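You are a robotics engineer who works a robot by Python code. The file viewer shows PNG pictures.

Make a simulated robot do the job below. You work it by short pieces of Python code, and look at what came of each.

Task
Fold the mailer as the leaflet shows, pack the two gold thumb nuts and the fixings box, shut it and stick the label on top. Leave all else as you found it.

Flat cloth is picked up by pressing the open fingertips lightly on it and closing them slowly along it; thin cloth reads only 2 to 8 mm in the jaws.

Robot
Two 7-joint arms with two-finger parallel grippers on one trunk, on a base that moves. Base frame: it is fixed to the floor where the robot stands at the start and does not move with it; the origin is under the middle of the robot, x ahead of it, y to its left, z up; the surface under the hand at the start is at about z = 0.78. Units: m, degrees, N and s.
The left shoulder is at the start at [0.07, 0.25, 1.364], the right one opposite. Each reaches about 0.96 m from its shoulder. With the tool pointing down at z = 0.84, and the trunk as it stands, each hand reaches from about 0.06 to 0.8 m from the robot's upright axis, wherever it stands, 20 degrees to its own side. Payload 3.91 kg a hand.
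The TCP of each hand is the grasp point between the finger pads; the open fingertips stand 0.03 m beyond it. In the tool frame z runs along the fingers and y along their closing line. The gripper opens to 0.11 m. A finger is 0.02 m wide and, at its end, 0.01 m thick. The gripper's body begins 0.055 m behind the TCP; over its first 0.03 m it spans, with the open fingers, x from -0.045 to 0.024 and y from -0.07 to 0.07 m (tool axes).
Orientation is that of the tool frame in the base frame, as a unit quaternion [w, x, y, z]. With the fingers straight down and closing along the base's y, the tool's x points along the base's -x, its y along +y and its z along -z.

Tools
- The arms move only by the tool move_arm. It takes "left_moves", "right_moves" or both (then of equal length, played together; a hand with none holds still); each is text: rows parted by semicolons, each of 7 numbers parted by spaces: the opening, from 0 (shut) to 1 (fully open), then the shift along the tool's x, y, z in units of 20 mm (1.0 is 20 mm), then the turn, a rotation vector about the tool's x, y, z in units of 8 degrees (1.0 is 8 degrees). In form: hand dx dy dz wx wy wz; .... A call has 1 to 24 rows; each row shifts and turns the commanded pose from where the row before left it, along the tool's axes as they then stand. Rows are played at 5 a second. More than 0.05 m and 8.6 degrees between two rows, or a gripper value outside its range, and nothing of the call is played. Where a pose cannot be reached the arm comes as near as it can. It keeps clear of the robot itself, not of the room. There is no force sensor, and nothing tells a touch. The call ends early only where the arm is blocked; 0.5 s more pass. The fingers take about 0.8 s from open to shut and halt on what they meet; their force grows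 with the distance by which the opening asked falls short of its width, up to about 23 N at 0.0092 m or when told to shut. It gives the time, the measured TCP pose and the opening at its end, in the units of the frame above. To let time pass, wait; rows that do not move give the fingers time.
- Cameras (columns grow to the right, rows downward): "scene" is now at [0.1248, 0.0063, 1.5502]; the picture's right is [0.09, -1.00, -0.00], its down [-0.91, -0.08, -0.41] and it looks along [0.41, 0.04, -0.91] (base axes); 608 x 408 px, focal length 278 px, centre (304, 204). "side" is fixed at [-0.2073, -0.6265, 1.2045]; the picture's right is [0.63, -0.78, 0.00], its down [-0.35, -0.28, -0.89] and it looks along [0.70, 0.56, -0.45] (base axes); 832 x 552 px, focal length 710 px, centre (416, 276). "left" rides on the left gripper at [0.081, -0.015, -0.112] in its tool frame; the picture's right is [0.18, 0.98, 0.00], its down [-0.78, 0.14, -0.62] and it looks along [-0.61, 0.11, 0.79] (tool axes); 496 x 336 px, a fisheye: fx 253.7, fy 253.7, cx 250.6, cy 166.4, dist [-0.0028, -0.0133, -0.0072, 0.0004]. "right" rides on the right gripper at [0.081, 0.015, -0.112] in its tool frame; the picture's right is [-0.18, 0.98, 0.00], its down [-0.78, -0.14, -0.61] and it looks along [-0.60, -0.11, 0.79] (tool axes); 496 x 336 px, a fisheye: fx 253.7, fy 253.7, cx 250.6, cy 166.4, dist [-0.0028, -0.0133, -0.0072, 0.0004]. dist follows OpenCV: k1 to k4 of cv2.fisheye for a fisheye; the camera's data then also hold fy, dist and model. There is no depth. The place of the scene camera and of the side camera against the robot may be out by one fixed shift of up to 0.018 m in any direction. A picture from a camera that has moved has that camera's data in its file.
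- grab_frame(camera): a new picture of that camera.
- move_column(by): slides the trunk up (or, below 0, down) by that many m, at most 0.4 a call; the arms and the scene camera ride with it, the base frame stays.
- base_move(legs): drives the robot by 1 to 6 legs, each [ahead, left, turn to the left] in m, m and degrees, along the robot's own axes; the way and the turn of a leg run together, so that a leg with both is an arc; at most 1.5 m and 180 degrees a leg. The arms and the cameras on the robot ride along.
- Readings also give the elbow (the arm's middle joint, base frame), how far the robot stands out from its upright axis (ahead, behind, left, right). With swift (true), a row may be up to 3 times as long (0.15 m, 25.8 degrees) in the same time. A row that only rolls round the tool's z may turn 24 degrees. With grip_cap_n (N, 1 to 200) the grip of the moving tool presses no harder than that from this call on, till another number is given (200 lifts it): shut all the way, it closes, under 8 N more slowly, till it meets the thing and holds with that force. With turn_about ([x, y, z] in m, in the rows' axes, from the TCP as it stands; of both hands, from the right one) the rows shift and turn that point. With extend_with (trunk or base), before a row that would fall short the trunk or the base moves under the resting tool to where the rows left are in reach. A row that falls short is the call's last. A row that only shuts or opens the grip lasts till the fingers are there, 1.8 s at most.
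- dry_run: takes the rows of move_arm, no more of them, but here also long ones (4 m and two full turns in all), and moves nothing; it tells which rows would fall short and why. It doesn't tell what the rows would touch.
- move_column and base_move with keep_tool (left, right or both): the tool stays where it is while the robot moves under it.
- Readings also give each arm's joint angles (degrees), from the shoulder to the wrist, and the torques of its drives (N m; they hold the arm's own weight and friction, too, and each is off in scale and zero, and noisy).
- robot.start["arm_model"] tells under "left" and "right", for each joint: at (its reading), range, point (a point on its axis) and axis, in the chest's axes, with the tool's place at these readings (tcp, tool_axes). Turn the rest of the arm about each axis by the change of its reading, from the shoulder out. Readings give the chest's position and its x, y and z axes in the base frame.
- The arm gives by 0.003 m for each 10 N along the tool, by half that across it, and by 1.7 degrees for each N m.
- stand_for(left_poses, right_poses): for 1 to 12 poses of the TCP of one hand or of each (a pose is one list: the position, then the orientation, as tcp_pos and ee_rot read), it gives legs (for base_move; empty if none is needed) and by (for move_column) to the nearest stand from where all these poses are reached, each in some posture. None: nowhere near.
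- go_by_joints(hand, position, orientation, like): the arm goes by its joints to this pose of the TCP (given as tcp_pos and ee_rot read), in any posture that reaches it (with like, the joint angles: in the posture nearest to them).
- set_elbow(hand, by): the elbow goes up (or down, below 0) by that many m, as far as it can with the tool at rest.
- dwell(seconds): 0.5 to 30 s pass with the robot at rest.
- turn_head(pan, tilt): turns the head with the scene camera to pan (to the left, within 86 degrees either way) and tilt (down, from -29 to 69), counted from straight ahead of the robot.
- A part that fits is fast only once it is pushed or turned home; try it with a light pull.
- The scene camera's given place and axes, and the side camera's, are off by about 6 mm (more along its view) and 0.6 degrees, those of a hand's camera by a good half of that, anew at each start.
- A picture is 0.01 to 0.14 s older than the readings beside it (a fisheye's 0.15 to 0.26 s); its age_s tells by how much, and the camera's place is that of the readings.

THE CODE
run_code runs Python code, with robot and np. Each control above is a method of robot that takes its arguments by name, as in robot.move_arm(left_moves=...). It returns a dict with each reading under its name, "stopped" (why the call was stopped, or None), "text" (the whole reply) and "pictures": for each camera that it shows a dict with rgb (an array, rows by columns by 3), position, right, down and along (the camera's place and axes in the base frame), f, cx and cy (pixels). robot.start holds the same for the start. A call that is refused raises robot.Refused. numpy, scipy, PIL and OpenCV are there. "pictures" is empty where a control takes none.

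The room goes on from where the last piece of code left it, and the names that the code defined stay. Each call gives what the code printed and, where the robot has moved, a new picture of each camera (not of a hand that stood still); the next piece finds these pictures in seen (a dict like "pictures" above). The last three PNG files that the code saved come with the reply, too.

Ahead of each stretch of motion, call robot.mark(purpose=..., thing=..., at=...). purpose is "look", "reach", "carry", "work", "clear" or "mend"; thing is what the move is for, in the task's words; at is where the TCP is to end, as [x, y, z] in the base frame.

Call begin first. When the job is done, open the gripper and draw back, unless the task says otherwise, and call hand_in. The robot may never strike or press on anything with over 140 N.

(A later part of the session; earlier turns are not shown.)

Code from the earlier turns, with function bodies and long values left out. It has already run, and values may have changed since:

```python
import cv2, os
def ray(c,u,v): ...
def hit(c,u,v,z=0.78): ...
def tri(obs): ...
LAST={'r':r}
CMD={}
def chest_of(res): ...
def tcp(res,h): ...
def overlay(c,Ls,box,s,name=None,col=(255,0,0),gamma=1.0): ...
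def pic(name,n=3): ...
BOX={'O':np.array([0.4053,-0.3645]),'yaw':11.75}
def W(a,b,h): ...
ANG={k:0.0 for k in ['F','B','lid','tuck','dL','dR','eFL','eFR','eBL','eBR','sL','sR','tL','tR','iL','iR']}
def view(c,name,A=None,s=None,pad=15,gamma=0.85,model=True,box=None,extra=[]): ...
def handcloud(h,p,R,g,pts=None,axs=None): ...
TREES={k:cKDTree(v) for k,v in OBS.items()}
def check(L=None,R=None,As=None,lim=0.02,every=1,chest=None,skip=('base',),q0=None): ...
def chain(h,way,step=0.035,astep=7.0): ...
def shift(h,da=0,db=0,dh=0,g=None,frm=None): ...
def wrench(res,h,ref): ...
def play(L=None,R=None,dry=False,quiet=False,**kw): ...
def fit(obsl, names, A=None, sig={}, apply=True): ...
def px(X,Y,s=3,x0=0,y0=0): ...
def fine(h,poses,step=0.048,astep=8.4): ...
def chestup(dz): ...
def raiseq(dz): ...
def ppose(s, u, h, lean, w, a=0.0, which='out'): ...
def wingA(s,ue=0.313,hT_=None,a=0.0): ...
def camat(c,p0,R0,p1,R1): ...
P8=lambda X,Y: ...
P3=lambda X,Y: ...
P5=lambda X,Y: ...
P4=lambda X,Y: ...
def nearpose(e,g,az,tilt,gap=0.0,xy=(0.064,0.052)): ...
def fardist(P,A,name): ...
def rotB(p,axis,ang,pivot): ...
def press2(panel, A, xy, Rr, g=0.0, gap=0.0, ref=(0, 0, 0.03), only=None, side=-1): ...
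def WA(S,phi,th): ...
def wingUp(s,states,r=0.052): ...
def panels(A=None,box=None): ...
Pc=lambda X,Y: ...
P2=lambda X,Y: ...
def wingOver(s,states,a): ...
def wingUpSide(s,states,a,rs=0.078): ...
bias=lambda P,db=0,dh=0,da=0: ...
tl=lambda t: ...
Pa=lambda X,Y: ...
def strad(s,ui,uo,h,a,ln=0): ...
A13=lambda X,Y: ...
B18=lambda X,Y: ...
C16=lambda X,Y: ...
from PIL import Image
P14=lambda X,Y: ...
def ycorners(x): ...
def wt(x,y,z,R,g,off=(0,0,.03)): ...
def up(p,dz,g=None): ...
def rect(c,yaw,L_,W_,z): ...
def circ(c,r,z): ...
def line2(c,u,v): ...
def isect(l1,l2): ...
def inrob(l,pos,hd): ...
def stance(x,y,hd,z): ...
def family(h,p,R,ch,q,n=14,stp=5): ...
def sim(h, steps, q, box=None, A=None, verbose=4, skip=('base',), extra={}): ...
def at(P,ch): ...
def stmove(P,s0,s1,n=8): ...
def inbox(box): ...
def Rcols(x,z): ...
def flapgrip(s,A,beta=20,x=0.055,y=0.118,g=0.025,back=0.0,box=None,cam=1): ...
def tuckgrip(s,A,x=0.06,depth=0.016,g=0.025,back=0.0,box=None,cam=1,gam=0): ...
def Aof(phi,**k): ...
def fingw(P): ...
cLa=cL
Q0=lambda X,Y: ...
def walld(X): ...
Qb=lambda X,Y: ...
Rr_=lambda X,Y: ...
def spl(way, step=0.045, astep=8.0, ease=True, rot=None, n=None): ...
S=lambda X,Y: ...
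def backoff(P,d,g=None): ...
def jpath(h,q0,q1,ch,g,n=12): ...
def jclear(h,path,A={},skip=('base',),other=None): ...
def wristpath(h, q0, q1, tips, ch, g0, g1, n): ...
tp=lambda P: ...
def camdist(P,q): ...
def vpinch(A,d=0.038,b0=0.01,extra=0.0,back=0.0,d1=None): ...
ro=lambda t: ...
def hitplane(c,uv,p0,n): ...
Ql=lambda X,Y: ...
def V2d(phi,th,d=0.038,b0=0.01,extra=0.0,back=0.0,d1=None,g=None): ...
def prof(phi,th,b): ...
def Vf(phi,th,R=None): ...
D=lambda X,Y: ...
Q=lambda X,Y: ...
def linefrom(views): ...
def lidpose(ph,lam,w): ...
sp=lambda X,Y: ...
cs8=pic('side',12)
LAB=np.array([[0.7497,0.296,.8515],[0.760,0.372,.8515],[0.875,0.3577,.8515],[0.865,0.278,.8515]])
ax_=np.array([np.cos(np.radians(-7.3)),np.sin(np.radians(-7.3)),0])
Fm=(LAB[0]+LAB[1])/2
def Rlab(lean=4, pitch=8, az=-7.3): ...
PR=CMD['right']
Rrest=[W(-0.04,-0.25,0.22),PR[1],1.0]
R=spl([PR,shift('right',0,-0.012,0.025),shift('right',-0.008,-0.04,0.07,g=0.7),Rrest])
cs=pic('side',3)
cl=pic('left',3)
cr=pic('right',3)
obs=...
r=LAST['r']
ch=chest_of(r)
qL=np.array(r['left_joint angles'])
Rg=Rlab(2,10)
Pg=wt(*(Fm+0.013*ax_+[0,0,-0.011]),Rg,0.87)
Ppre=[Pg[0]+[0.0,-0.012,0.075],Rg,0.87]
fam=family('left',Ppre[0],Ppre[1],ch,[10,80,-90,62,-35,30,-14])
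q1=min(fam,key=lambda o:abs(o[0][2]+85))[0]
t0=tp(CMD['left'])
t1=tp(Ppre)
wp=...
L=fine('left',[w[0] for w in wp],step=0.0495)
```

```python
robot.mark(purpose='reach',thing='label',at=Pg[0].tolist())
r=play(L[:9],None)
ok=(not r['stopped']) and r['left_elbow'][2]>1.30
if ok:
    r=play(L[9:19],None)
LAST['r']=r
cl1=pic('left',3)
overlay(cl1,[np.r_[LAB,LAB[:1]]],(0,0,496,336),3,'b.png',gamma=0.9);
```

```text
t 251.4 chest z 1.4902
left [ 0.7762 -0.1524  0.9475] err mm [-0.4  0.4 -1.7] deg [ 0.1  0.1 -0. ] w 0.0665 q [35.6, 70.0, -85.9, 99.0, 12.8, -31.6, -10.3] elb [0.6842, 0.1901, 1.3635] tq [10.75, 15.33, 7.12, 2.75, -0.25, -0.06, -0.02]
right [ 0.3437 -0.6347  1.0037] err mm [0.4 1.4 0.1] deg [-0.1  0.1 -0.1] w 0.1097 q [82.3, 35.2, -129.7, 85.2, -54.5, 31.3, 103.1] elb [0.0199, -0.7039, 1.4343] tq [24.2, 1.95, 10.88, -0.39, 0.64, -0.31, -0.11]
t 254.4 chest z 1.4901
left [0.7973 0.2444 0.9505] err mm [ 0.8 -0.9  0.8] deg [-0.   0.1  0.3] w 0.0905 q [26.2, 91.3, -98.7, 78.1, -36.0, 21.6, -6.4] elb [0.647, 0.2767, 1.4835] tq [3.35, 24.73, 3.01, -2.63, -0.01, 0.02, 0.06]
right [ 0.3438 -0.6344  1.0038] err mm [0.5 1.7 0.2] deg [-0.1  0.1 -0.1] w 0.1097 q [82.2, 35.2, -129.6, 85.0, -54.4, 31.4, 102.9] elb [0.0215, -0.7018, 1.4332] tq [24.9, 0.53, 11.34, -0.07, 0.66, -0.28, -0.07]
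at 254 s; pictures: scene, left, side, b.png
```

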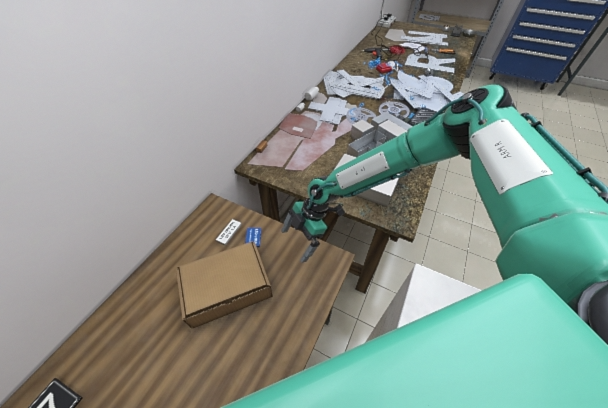

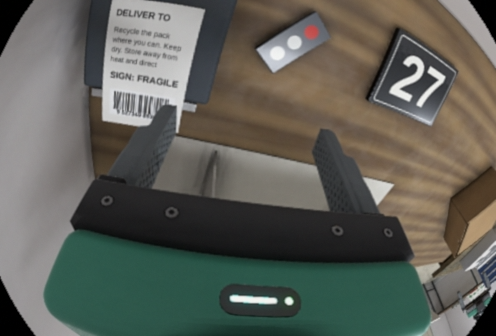

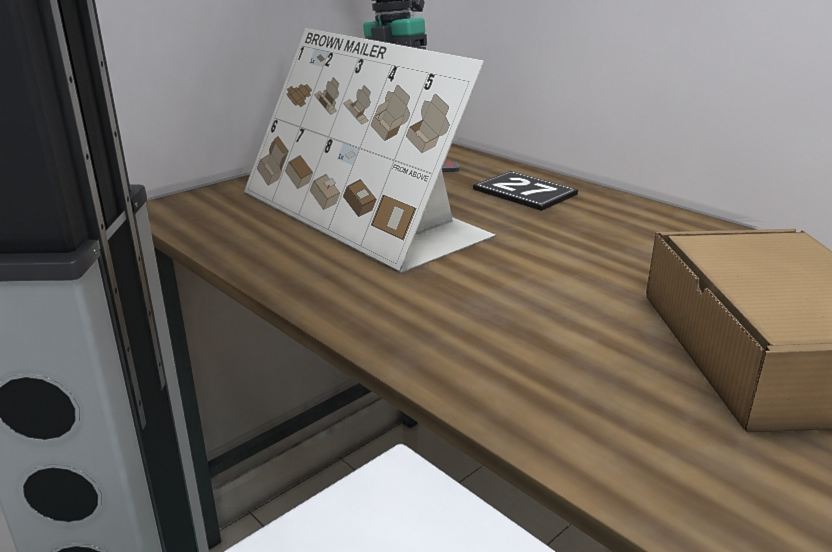

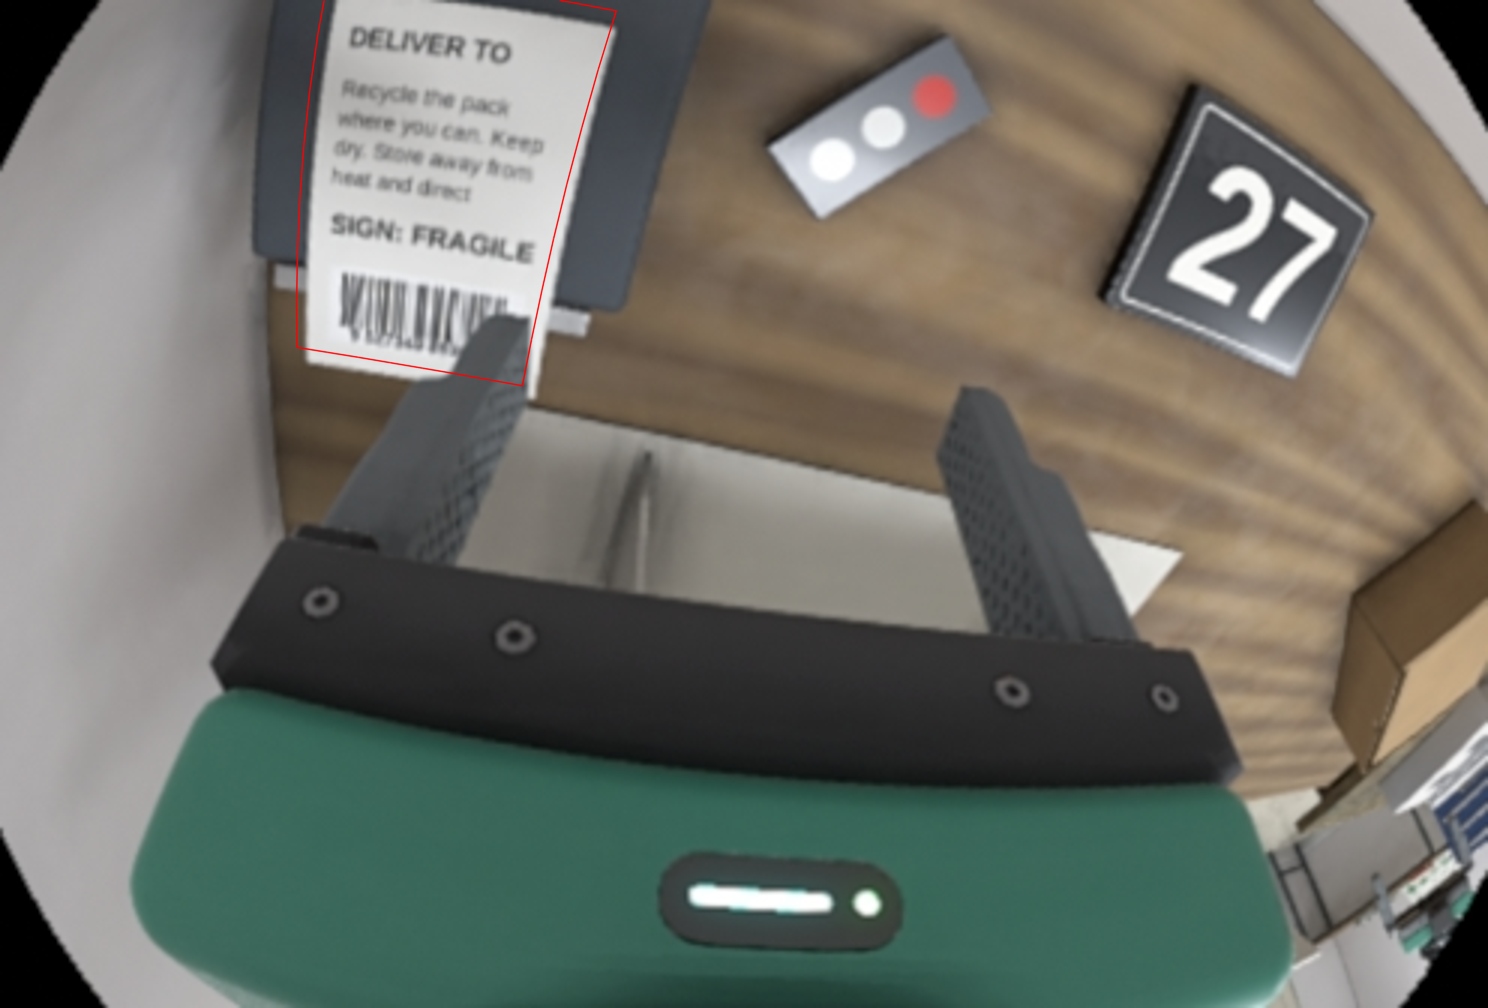

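```python
for nm,uv in [('FL',px(306,361)),('FR',px(535,399)),('BR',px(617,27))]: print(nm,hit(cl1,*uv,0.8515).round(4))
Pp=[Pg[0]+[-0.003,-0.006,0.05],Rg,0.87]
L=spl([CMD['left'],[L[19][0]+[0,0,-0.004],L[19][1],0.87],Pp])
print(len(L))
r=play(L,None); LAST['r']=r
cl2=pic('left',4)
overlay(cl2,[np.r_[LAB,LAB[:1]]],(0,0,496,336),3,'b.png',gamma=0.9);
```

```text
FL [0.7549 0.3692 0.8515]
FR [0.7449 0.2917 0.8515]
BR [0.8605 0.2771 0.8515]
3
t 255.4 chest z 1.4902
left [0.7679 0.3236 0.9219] err mm [-1.9 -1.1  1.9] deg [-0.3  0.  -0.2] w 0.0955 q [21.1, 86.6, -100.9, 67.7, -38.7, 30.5, -11.7] elb [0.6512, 0.269, 1.4506] tq [2.63, 27.04, 0.99, -3.34, -0.03, -0.01, 0.01]
right [ 0.3442 -0.6345  1.0039] err mm [0.9 1.6 0.3] deg [-0.2  0.2 -0. ] w 0.1097 q [82.2, 35.3, -129.6, 85.0, -54.4, 31.4, 102.8] elb [0.0215, -0.7018, 1.4332] tq [23.69, 1.64, 11.45, -0.75, 0.72, -0.2, -0.21]
at 255 s; pictures: scene, left, side, b.png
```

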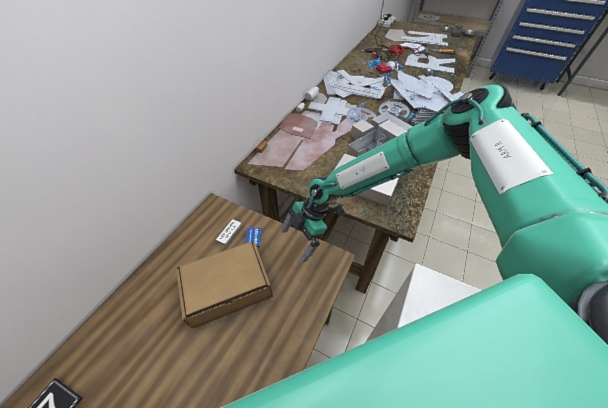

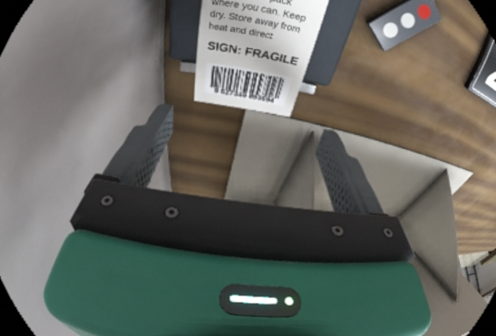

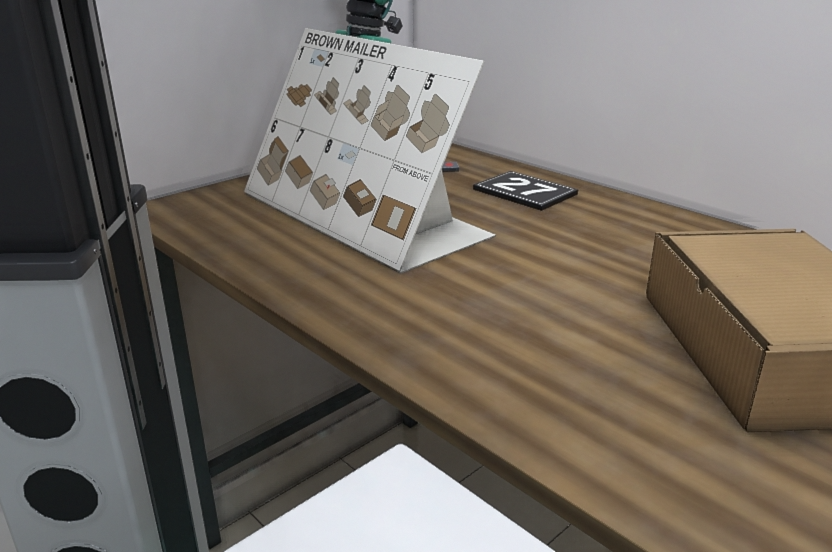

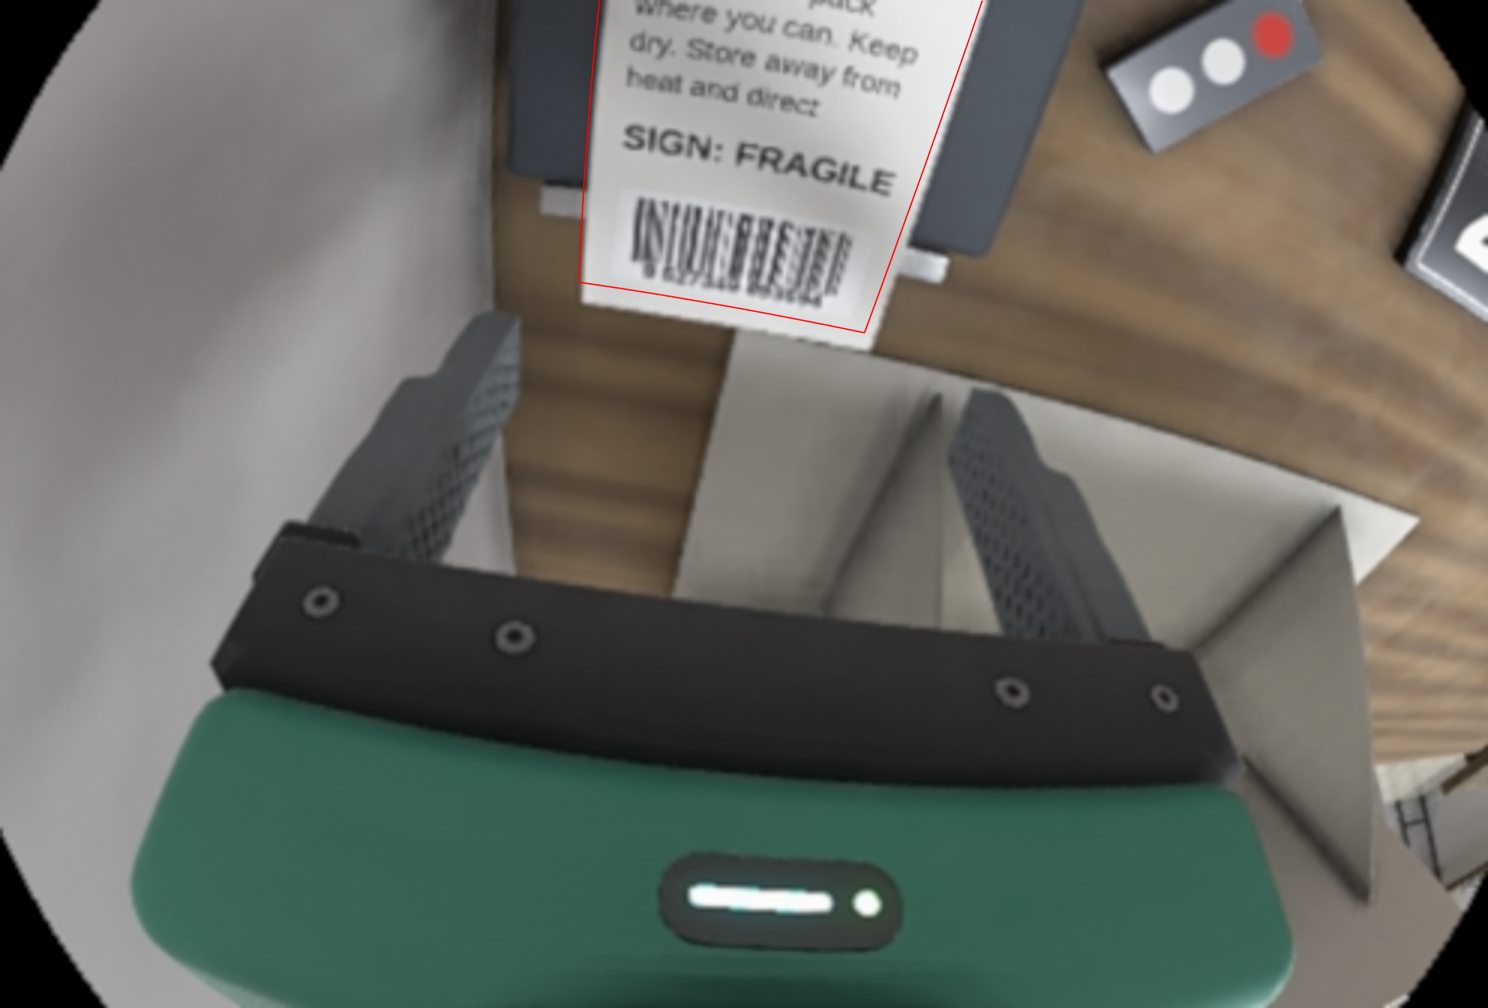

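```python
pa=lambda X,Y:px(X,Y,9,295,85)
pts_={'FL':[(cl1,px(306,361)),(cl2,px(582,301)),(cLa,pa(935,545))],'FR':[(cl1,px(535,399)),(cl2,px(870,350)),(cLa,pa(747,262))],
'barR':[(cl1,px(586,336)),(cl2,px(943,283)),(cLa,pa(588,302))],'barL':[(cl1,px(275,286)),(cl2,px(541,212))],'dispR':[(cl1,px(623,311)),(cl2,px(985,257)),(cLa,pa(505,297))]}
for k,o in pts_.items():
    p2,e2=tri([(c_,*uv) for c_,uv in o[:2]]); p3,e3=tri([(c_,*uv) for c_,uv in o])
    print(k,p2.round(4),np.round(e2,4),p3.round(4),np.round(e3,4),'hit',hit(cl2,*o[1][1],0.8515).round(4))
p_,R_=tcp(r,'left')
overlay(cl2,fingw([p_,R_,0.0955/0.11]),(130,60,370,200),6,'b.png',gamma=0.8);
```

```text
FL [0.7492 0.3738 0.8431] [0.0008 0.0008] [0.7584 0.3679 0.8568] [0.0013 0.0021 0.0014] hit [0.7539 0.3716 0.8515]
FR [0.7408 0.2925 0.846 ] [0.0006 0.0006] [0.7481 0.2925 0.856 ] [0.0013 0.002  0.0012] hit [0.7441 0.2935 0.8515]
barR [0.7661 0.2769 0.8479] [0.0005 0.0005] [0.7706 0.2776 0.8553] [0.001  0.0015 0.0009] hit [0.7676 0.2779 0.8515]
barL [0.7744 0.3847 0.8375] [0.0006 0.0006] [0.7744 0.3847 0.8375] [0.0006 0.0006] hit [0.7807 0.3801 0.8515]
dispR [0.7735 0.2663 0.8438] [0.0006 0.0006] [0.7788 0.2676 0.8535] [0.0013 0.0019 0.0011] hit [0.7768 0.2687 0.8515]
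at 255 s; pictures: b.png
```

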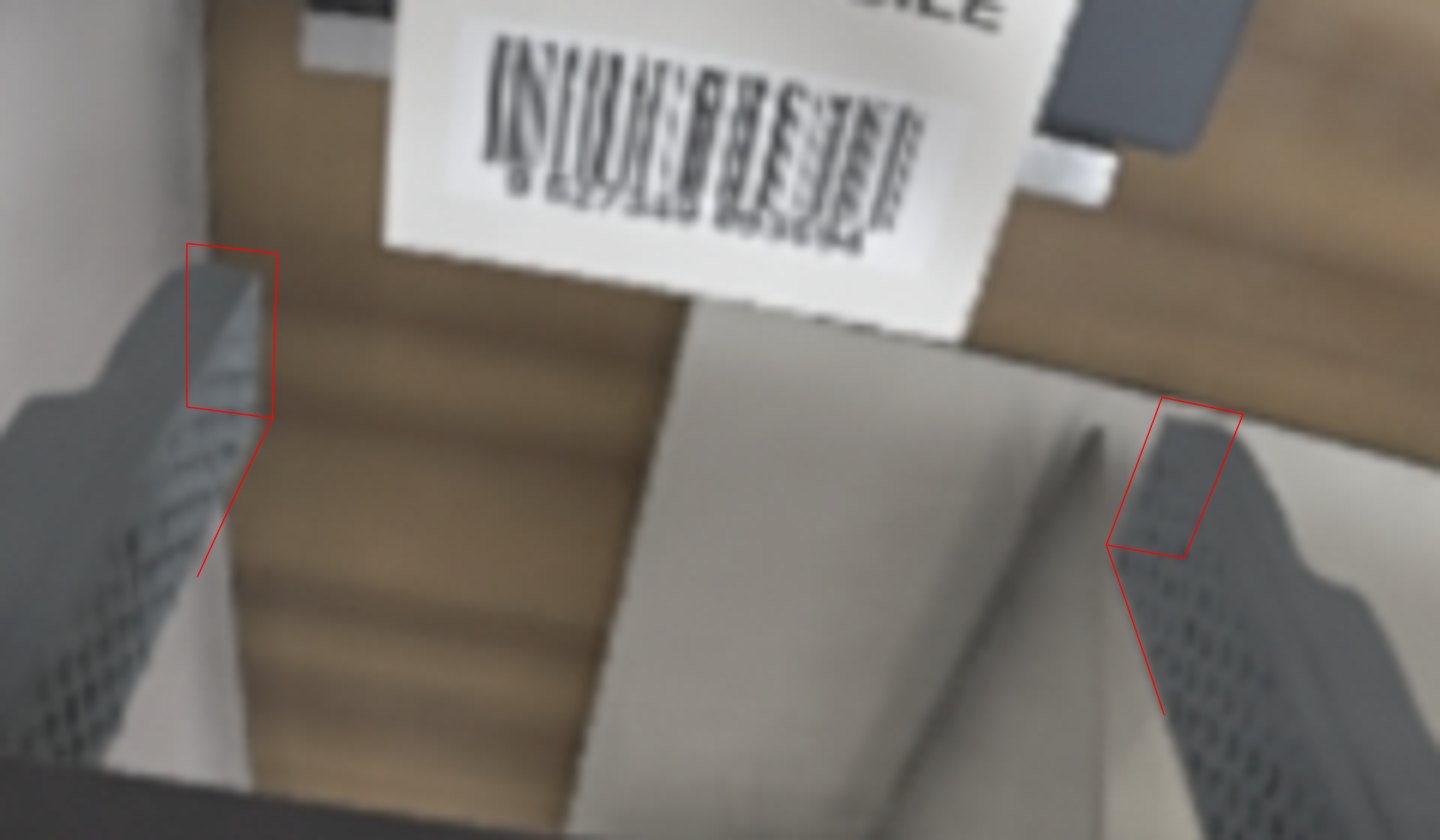

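```python
FLp=hit(cl2,*px(582,301),0.8505); FRp=hit(cl2,*px(870,350),0.8505)
azL=np.degrees(np.arctan2(*(FLp-FRp)[[1,0]]))-90; print(azL)
e1=hit(cl2,*px(984,0),0.8505)-FRp; e2=hit(cl2,*px(603,0),0.8505)-FLp; print(np.degrees(np.arctan2(e1[1],e1[0])),np.degrees(np.arctan2(e2[1],e2[0])))
Fm=(FLp+FRp)/2; print(Fm)
Rg=Rlab(1,10,-7.2)
def labpose(s,depth,g,Fm=Fm):
    # point of the finger axis that lies in the label's plane is s from its free edge; model tips are 'depth' beyond it
    return [Fm+s*ax_-Rg.apply([0,0,0.03-depth]),Rg,g]
Pg=labpose(0.008,0.0115,0.87); print(Pg[0],tp(Pg))
Pa=backoff(Pg,0.016)
L=chain('left',[Pa],step=0.02)
r=play(L,None); LAST['r']=r
cl3=pic('left',4)
p_,R_=tcp(r,'left')
overlay(cl3,fingw([p_,R_,0.0955/0.11]),(130,50,370,200),6,'b.png',gamma=0.8);
```

```text
-7.188543725632442
-7.199032937901645 -6.951512309206639
[0.7482921  0.33264872 0.8505    ]
[0.75937456 0.33091411 0.86871617] [0.75427082 0.33207858 0.83917644]
t 256.2 chest z 1.4902
left [0.7634 0.3301 0.886 ] err mm [ 1.3 -0.2  1.5] deg [ 0.2 -0.1  0.3] w 0.0955 q [16.9, 81.1, -100.2, 60.9, -30.3, 30.0, -18.4] elb [0.6508, 0.2618, 1.4109] tq [2.74, 27.55, 0.44, -3.56, -0.09, -0.02, 0.07]
right [ 0.3437 -0.6345  1.0039] err mm [0.4 1.6 0.3] deg [-0.1  0.   0. ] w 0.1097 q [82.2, 35.3, -129.6, 85.0, -54.4, 31.4, 102.8] elb [0.0215, -0.7018, 1.4332] tq [23.39, 1.92, 11.55, -0.94, 0.77, -0.24, -0.17]
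at 256 s; pictures: scene, left, side, b.png
```

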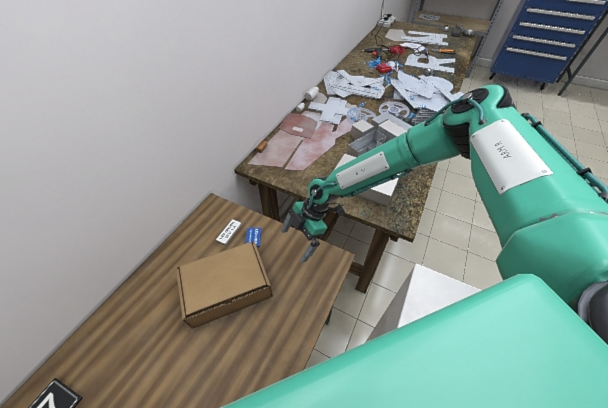

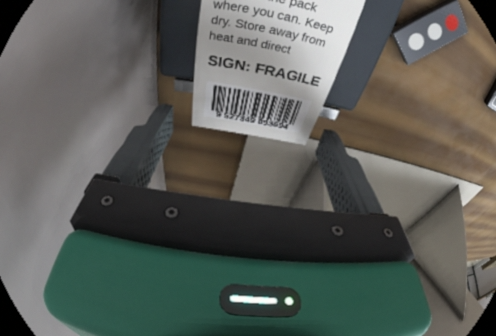

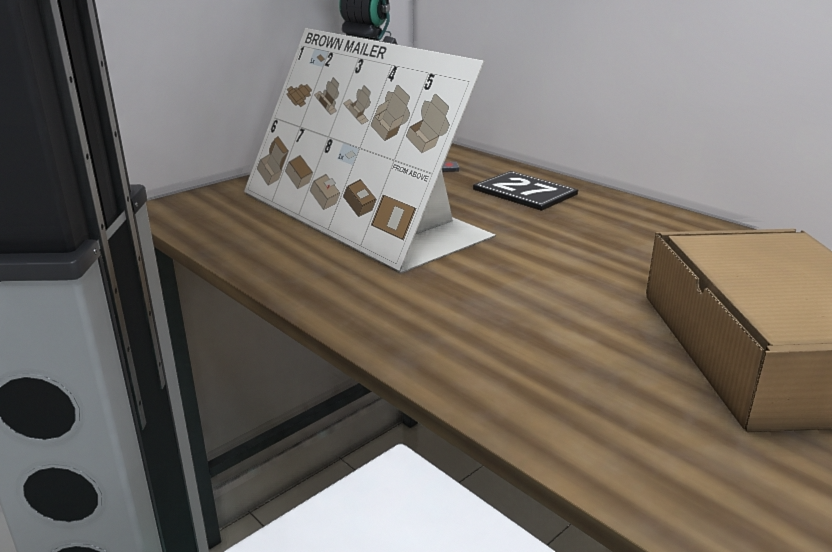

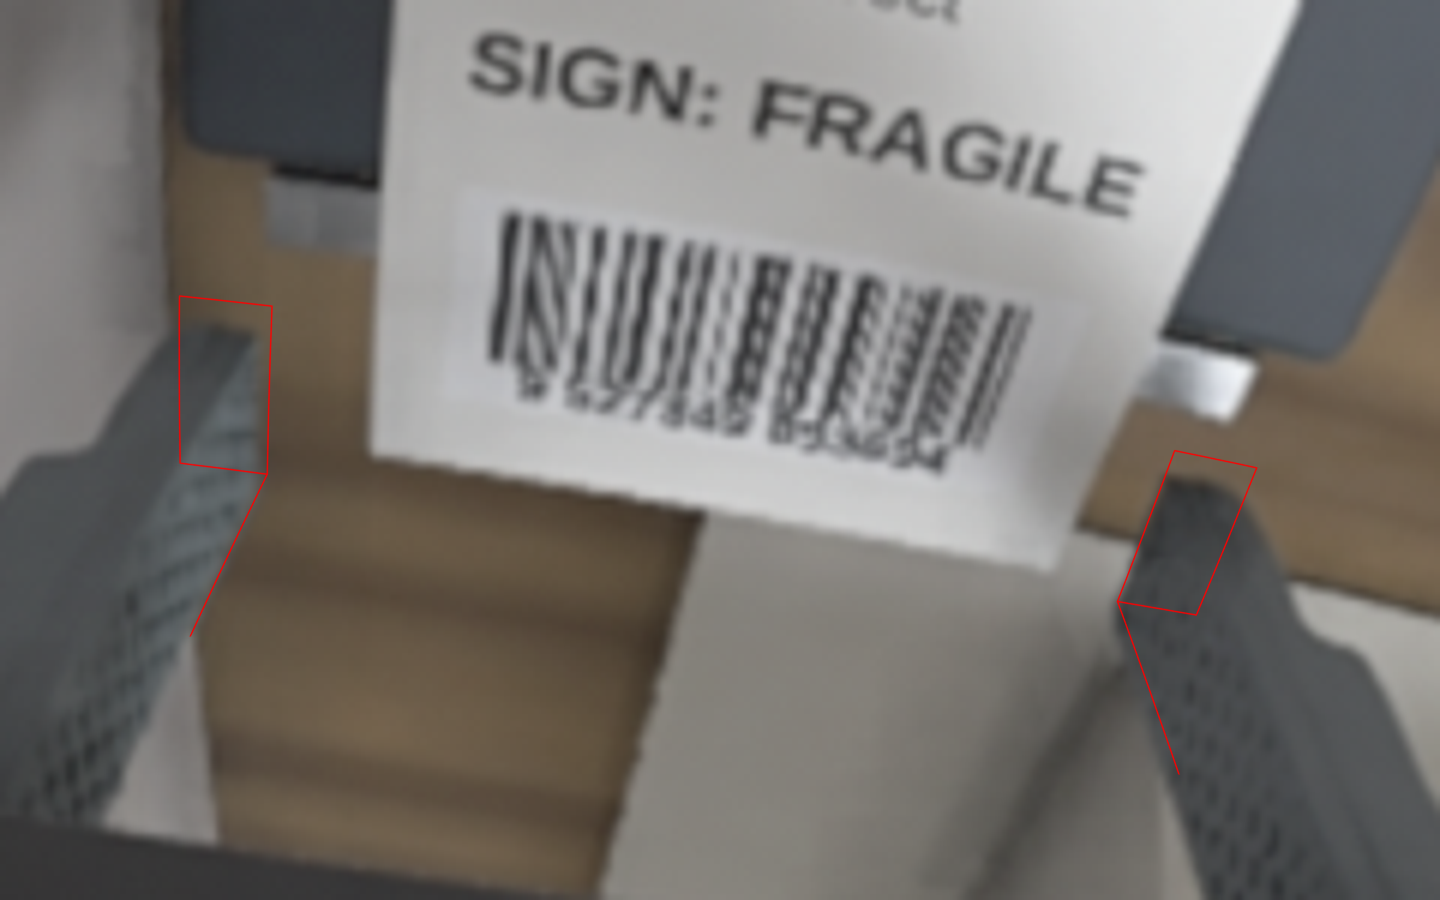

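```python
p6=lambda X,Y:px(X,Y,6,130,50)
fl3,fr3=p6(369,455),p6(1053,571)
for z in (0.842,0.846,0.8505,0.855):
    o=[]
    for c_,a_,b_ in [(cl1,px(306,361),px(535,399)),(cl2,px(384,244,6,130,60),px(963,346,6,130,60)),(cl3,fl3,fr3),(cLa,pa(935,545),pa(747,262))]:
        A_,B_=hit(c_,*a_,z),hit(c_,*b_,z); o.append((np.linalg.norm(A_-B_).round(4).item(),((A_+B_)/2)[:2].round(4).tolist()))
    print(z,o)
    A_,B_=hit(cl3,*fl3,z),hit(cl3,*fr3,z)
    print('   tool',R_.inv().apply(A_-p_).round(4),R_.inv().apply(B_-p_).round(4),'bar',R_.inv().apply(hit(cl3,*p6(1230,423),z-0.003)-p_).round(4),R_.inv().apply(hit(cl3,*p6(267,245),z-0.003)-p_).round(4))
# finger tip corners seen in this picture, on the plane z_tool=0.027
for uv in [p6(250,333),p6(258,470),p6(1171,480),p6(1115,615)]:
    d=R_.inv().apply(ray(cl3,*uv)); o=R_.inv().apply(cl3['position']-p_); print((o+d*(0.027-o[2])/d[2]).round(4))
```

```text
0.842 [(0.0817, [0.7442, 0.3333]), (0.0838, [0.7418, 0.3329]), (0.0851, [0.7382, 0.3312]), (0.0802, [0.7562, 0.343])]
   tool [-0.0169 -0.0396  0.0485] [-0.0175  0.0455  0.0468] bar [0.0079 0.0599 0.045 ] [ 0.0093 -0.0528  0.0473]
0.846 [(0.0802, [0.7466, 0.3321]), (0.082, [0.7445, 0.3327]), (0.0826, [0.7416, 0.3311]), (0.0791, [0.7557, 0.3392])]
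   tool [-0.0142 -0.0388  0.044 ] [-0.0148  0.0438  0.0423] bar [0.0098 0.0579 0.0407] [ 0.0112 -0.0517  0.0428]
0.8505 [(0.0785, [0.7493, 0.3308]), (0.0798, [0.7476, 0.3324]), (0.0799, [0.7455, 0.3311]), (0.0779, [0.7551, 0.3349])]
   tool [-0.0112 -0.038   0.0389] [-0.0118  0.0419  0.0372] bar [0.012  0.0556 0.0358] [ 0.0133 -0.0505  0.0379]
0.855 [(0.0768, [0.752, 0.3294]), (0.0777, [0.7508, 0.3321]), (0.0771, [0.7493, 0.3311]), (0.0767, [0.7544, 0.3305])]
   tool [-0.0082 -0.0372  0.0337] [-0.0088  0.04    0.0321] bar [0.0141 0.0532 0.0309] [ 0.0154 -0.0492  0.0329]
[ 0.0081 -0.0492  0.027 ]
[-0.0078 -0.048   0.027 ]
[0.0079 0.0473 0.027 ]
[-0.01    0.0468  0.027 ]
at 256 s; pictures: none, as the robot has not moved
```

```python
P=CMD['left']; ref2=r
Pg=[P[0]+Rg.apply([-0.0005,0.002,0.0145]),Rg,0.87]
L=[[P[0]+Rg.apply([-0.0005,0.002,0.008]),Rg,0.87],Pg,[Pg[0],Rg,0.073/0.11]]
robot.mark(purpose='reach',thing='label',at=Pg[0].tolist())
r=play(L,None,grip_cap_n=8); LAST['r']=r
print(wrench(r,'left',ref2))
cl4=pic('left',4)
overlay(cl4,[],(130,20,370,200),6,'b.png',gamma=0.8);
```

```text
t 258.7 chest z 1.4901
left [0.7592 0.3276 0.8695] err mm [ 0.3 -1.3 -0.7] deg [-0.   0.2 -0. ] w 0.0755 q [15.6, 78.8, -99.6, 58.7, -28.9, 30.0, -19.8] elb [0.6522, 0.2557, 1.3942] tq [2.72, 26.63, 0.48, -3.97, -0.04, 0.2, 0.03]
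right [ 0.3439 -0.6347  1.0037] err mm [0.6 1.4 0.1] deg [-0.1  0.   0. ] w 0.1097 q [82.2, 35.2, -129.6, 85.0, -54.4, 31.4, 102.8] elb [0.0215, -0.7018, 1.4332] tq [23.63, 2.1, 10.95, 0.2, 0.71, -0.35, -0.1]
[-0.1 -0.5 -0.7]
at 259 s; pictures: scene, left, side, b.png
```

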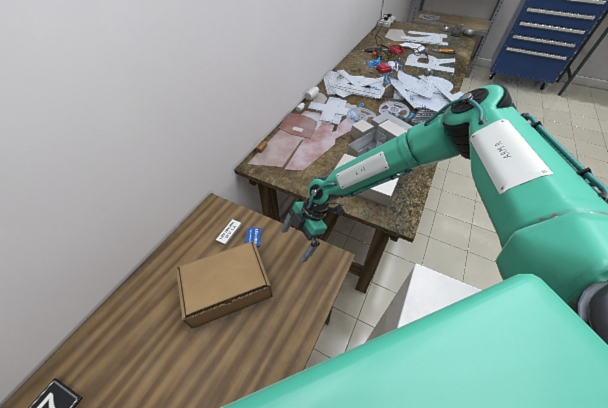

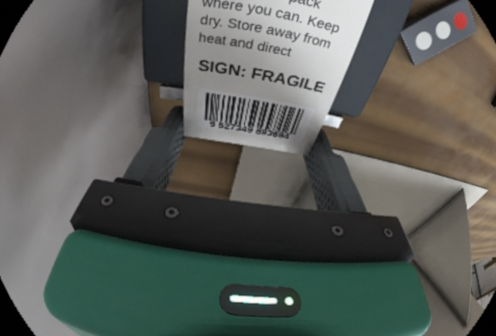

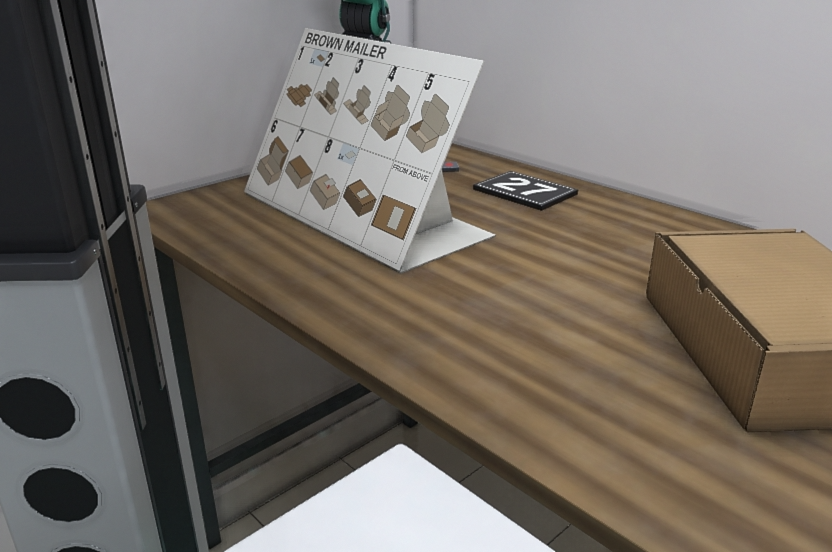

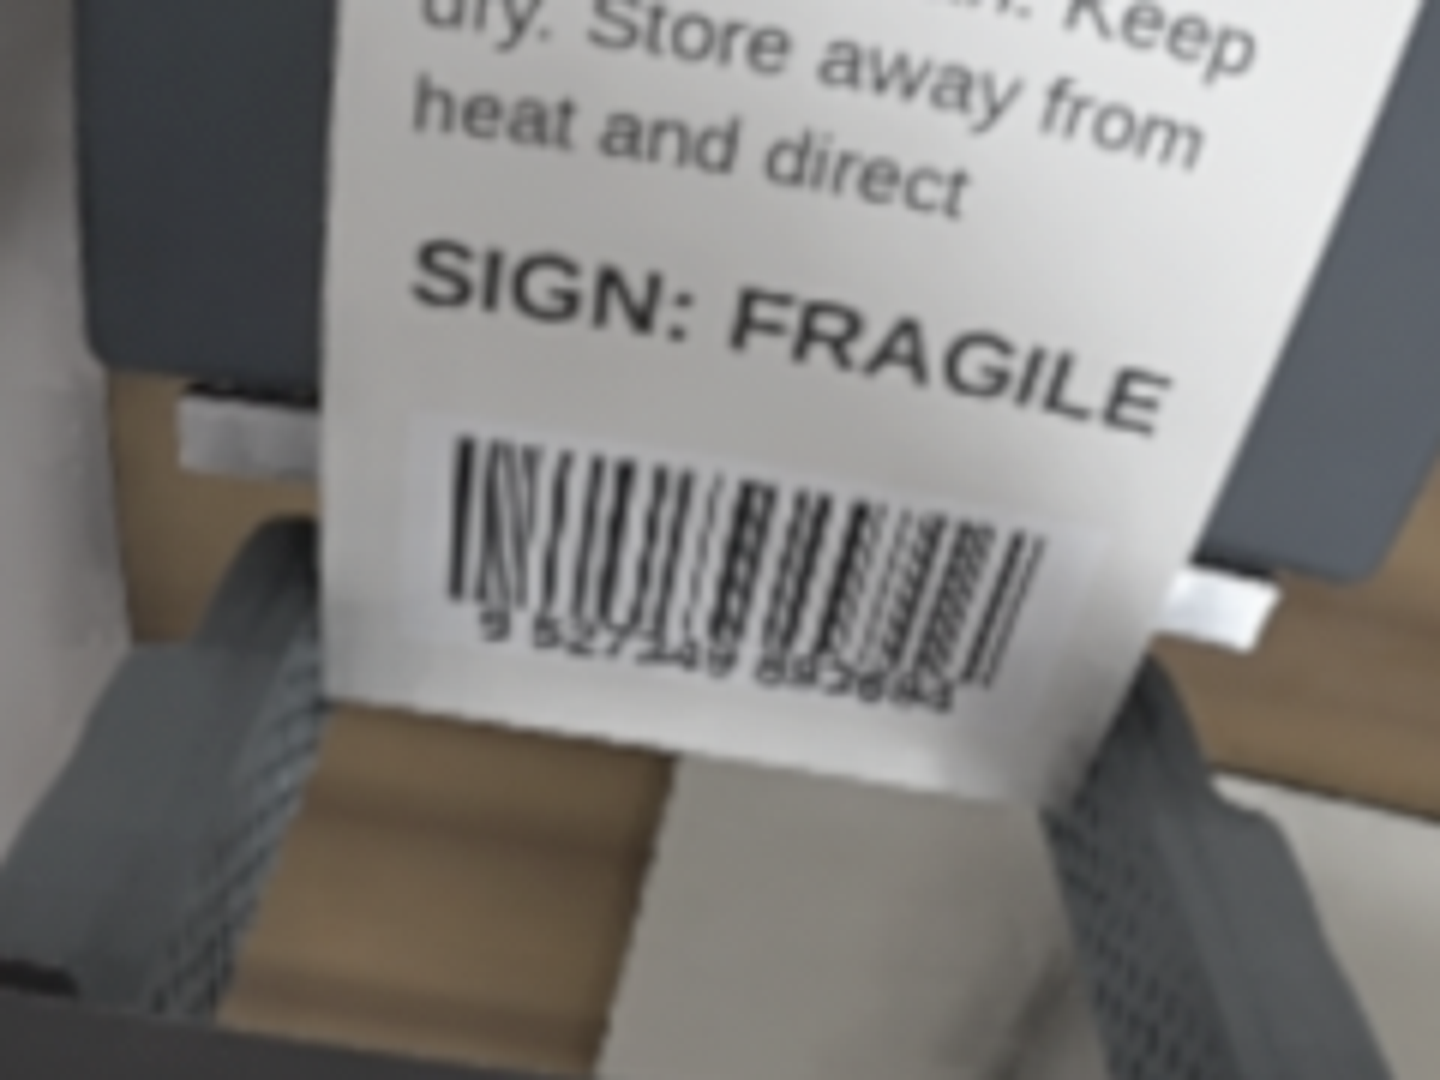

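```python
P=CMD['left']; Pgrip=P; ref3=r
L=[[P[0]-ax_*0.005+[0,0,0.003],Rg,P[2]],[P[0]-ax_*0.012+[0,0,0.008],Rg,P[2]],[P[0]-ax_*0.02+[0,0,0.014],Rg,P[2]]]
robot.mark(purpose='work',thing='label (peel off dispenser)',at=L[-1][0].tolist())
r=play(L,None); LAST['r']=r
print(wrench(r,'left',ref3))
cl5=pic('left',4)
im1=overlay(cl4,[],(130,0,400,200),3,None,gamma=0.8); im2=overlay(cl5,[],(130,0,400,200),3,None,gamma=0.8)
Image.fromarray(np.concatenate([im1,im2],1)).save('b.png')
```

```text
t 259.7 chest z 1.4901
left [0.7385 0.3313 0.8828] err mm [-0.6 -0.2 -1.4] deg [-0.   0.2 -0. ] w 0.0755 q [14.9, 82.2, -100.1, 65.2, -29.6, 26.5, -19.1] elb [0.6494, 0.2668, 1.4169] tq [1.34, 26.76, 0.45, -3.61, 0.09, 0.15, -0.01]
right [ 0.3437 -0.6346  1.0038] err mm [0.4 1.5 0.2] deg [-0.1  0.1 -0.1] w 0.1097 q [82.2, 35.2, -129.6, 85.0, -54.4, 31.4, 102.9] elb [0.0215, -0.7018, 1.4332] tq [23.05, 2.17, 10.41, -0.38, 0.6, -0.29, -0.17]
[-0.9  0.1 -0.5]
at 260 s; pictures: scene, left, side, b.png
```

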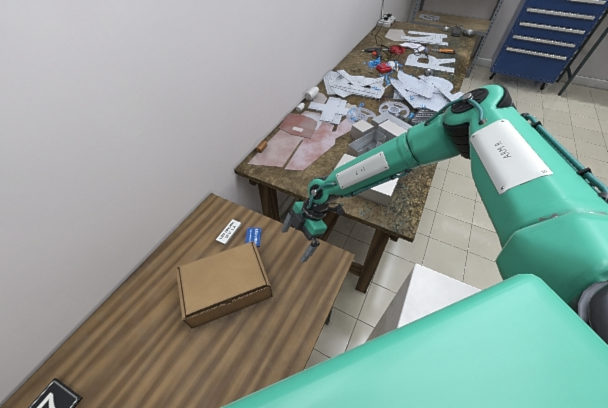

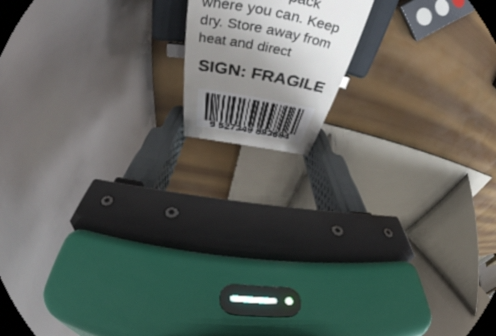

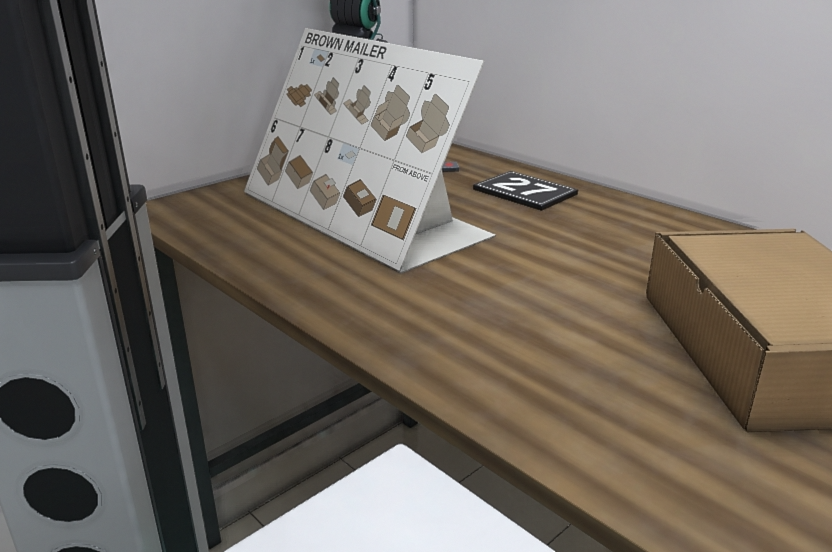

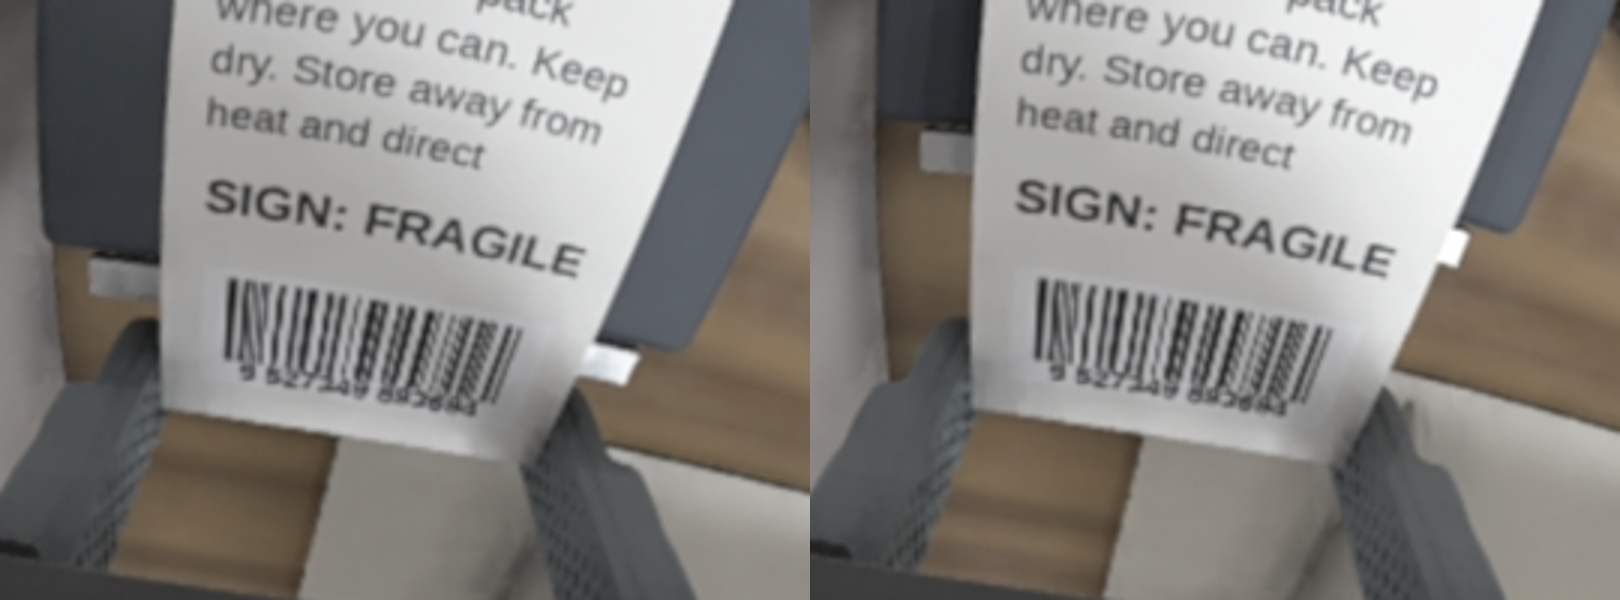

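```python
cs9=pic('side',16)
img=(cs9['rgb'].astype(float)+cs8['rgb'].astype(float))/2
p9=lambda X,Y:px(X,Y,9,300,135)
src=np.float32([p9(748,540),p9(1047,660),p9(930,945),p9(642,808)])-0.5
k=2.5; Wb,Hb=268*k,180*k; m=120
dst=np.float32([[m,m],[m+Wb,m],[m+Wb,m+Hb],[m,m+Hb]])
Hm=cv2.getPerspectiveTransform(src,dst)
rect_=cv2.warpPerspective(img.astype(np.float32),Hm,(int(Wb+2*m),int(Hb+2*m)),flags=cv2.INTER_CUBIC)
Image.fromarray(np.clip(rect_*1.25,0,255).astype(np.uint8)).save('a.png')
g=rect_[...,2]
row=g[int(m+Hb*0.35):int(m+Hb*0.65)].mean(0); col=g[:,int(m+Wb*0.52):int(m+Wb*0.64)].mean(1)
def cross(v):
    th=(np.percentile(v,90)+np.percentile(v,20))/2; i=np.where((v[:-1]-th)*(v[1:]-th)<0)[0]; return ((i+(th-v[i])/(v[i+1]-v[i])-m)/k).round(1)
print('across',cross(row),'along',cross(col))
overlay({'rgb':img.astype(np.uint8)},[],(305,165,385,225),16,'b.png');
```

```text
across [-36.2  -3.3 118.3 190.8 269.7] along [ -1.9  33.6 147.  183.1]
at 260 s; pictures: a.png, b.png
```

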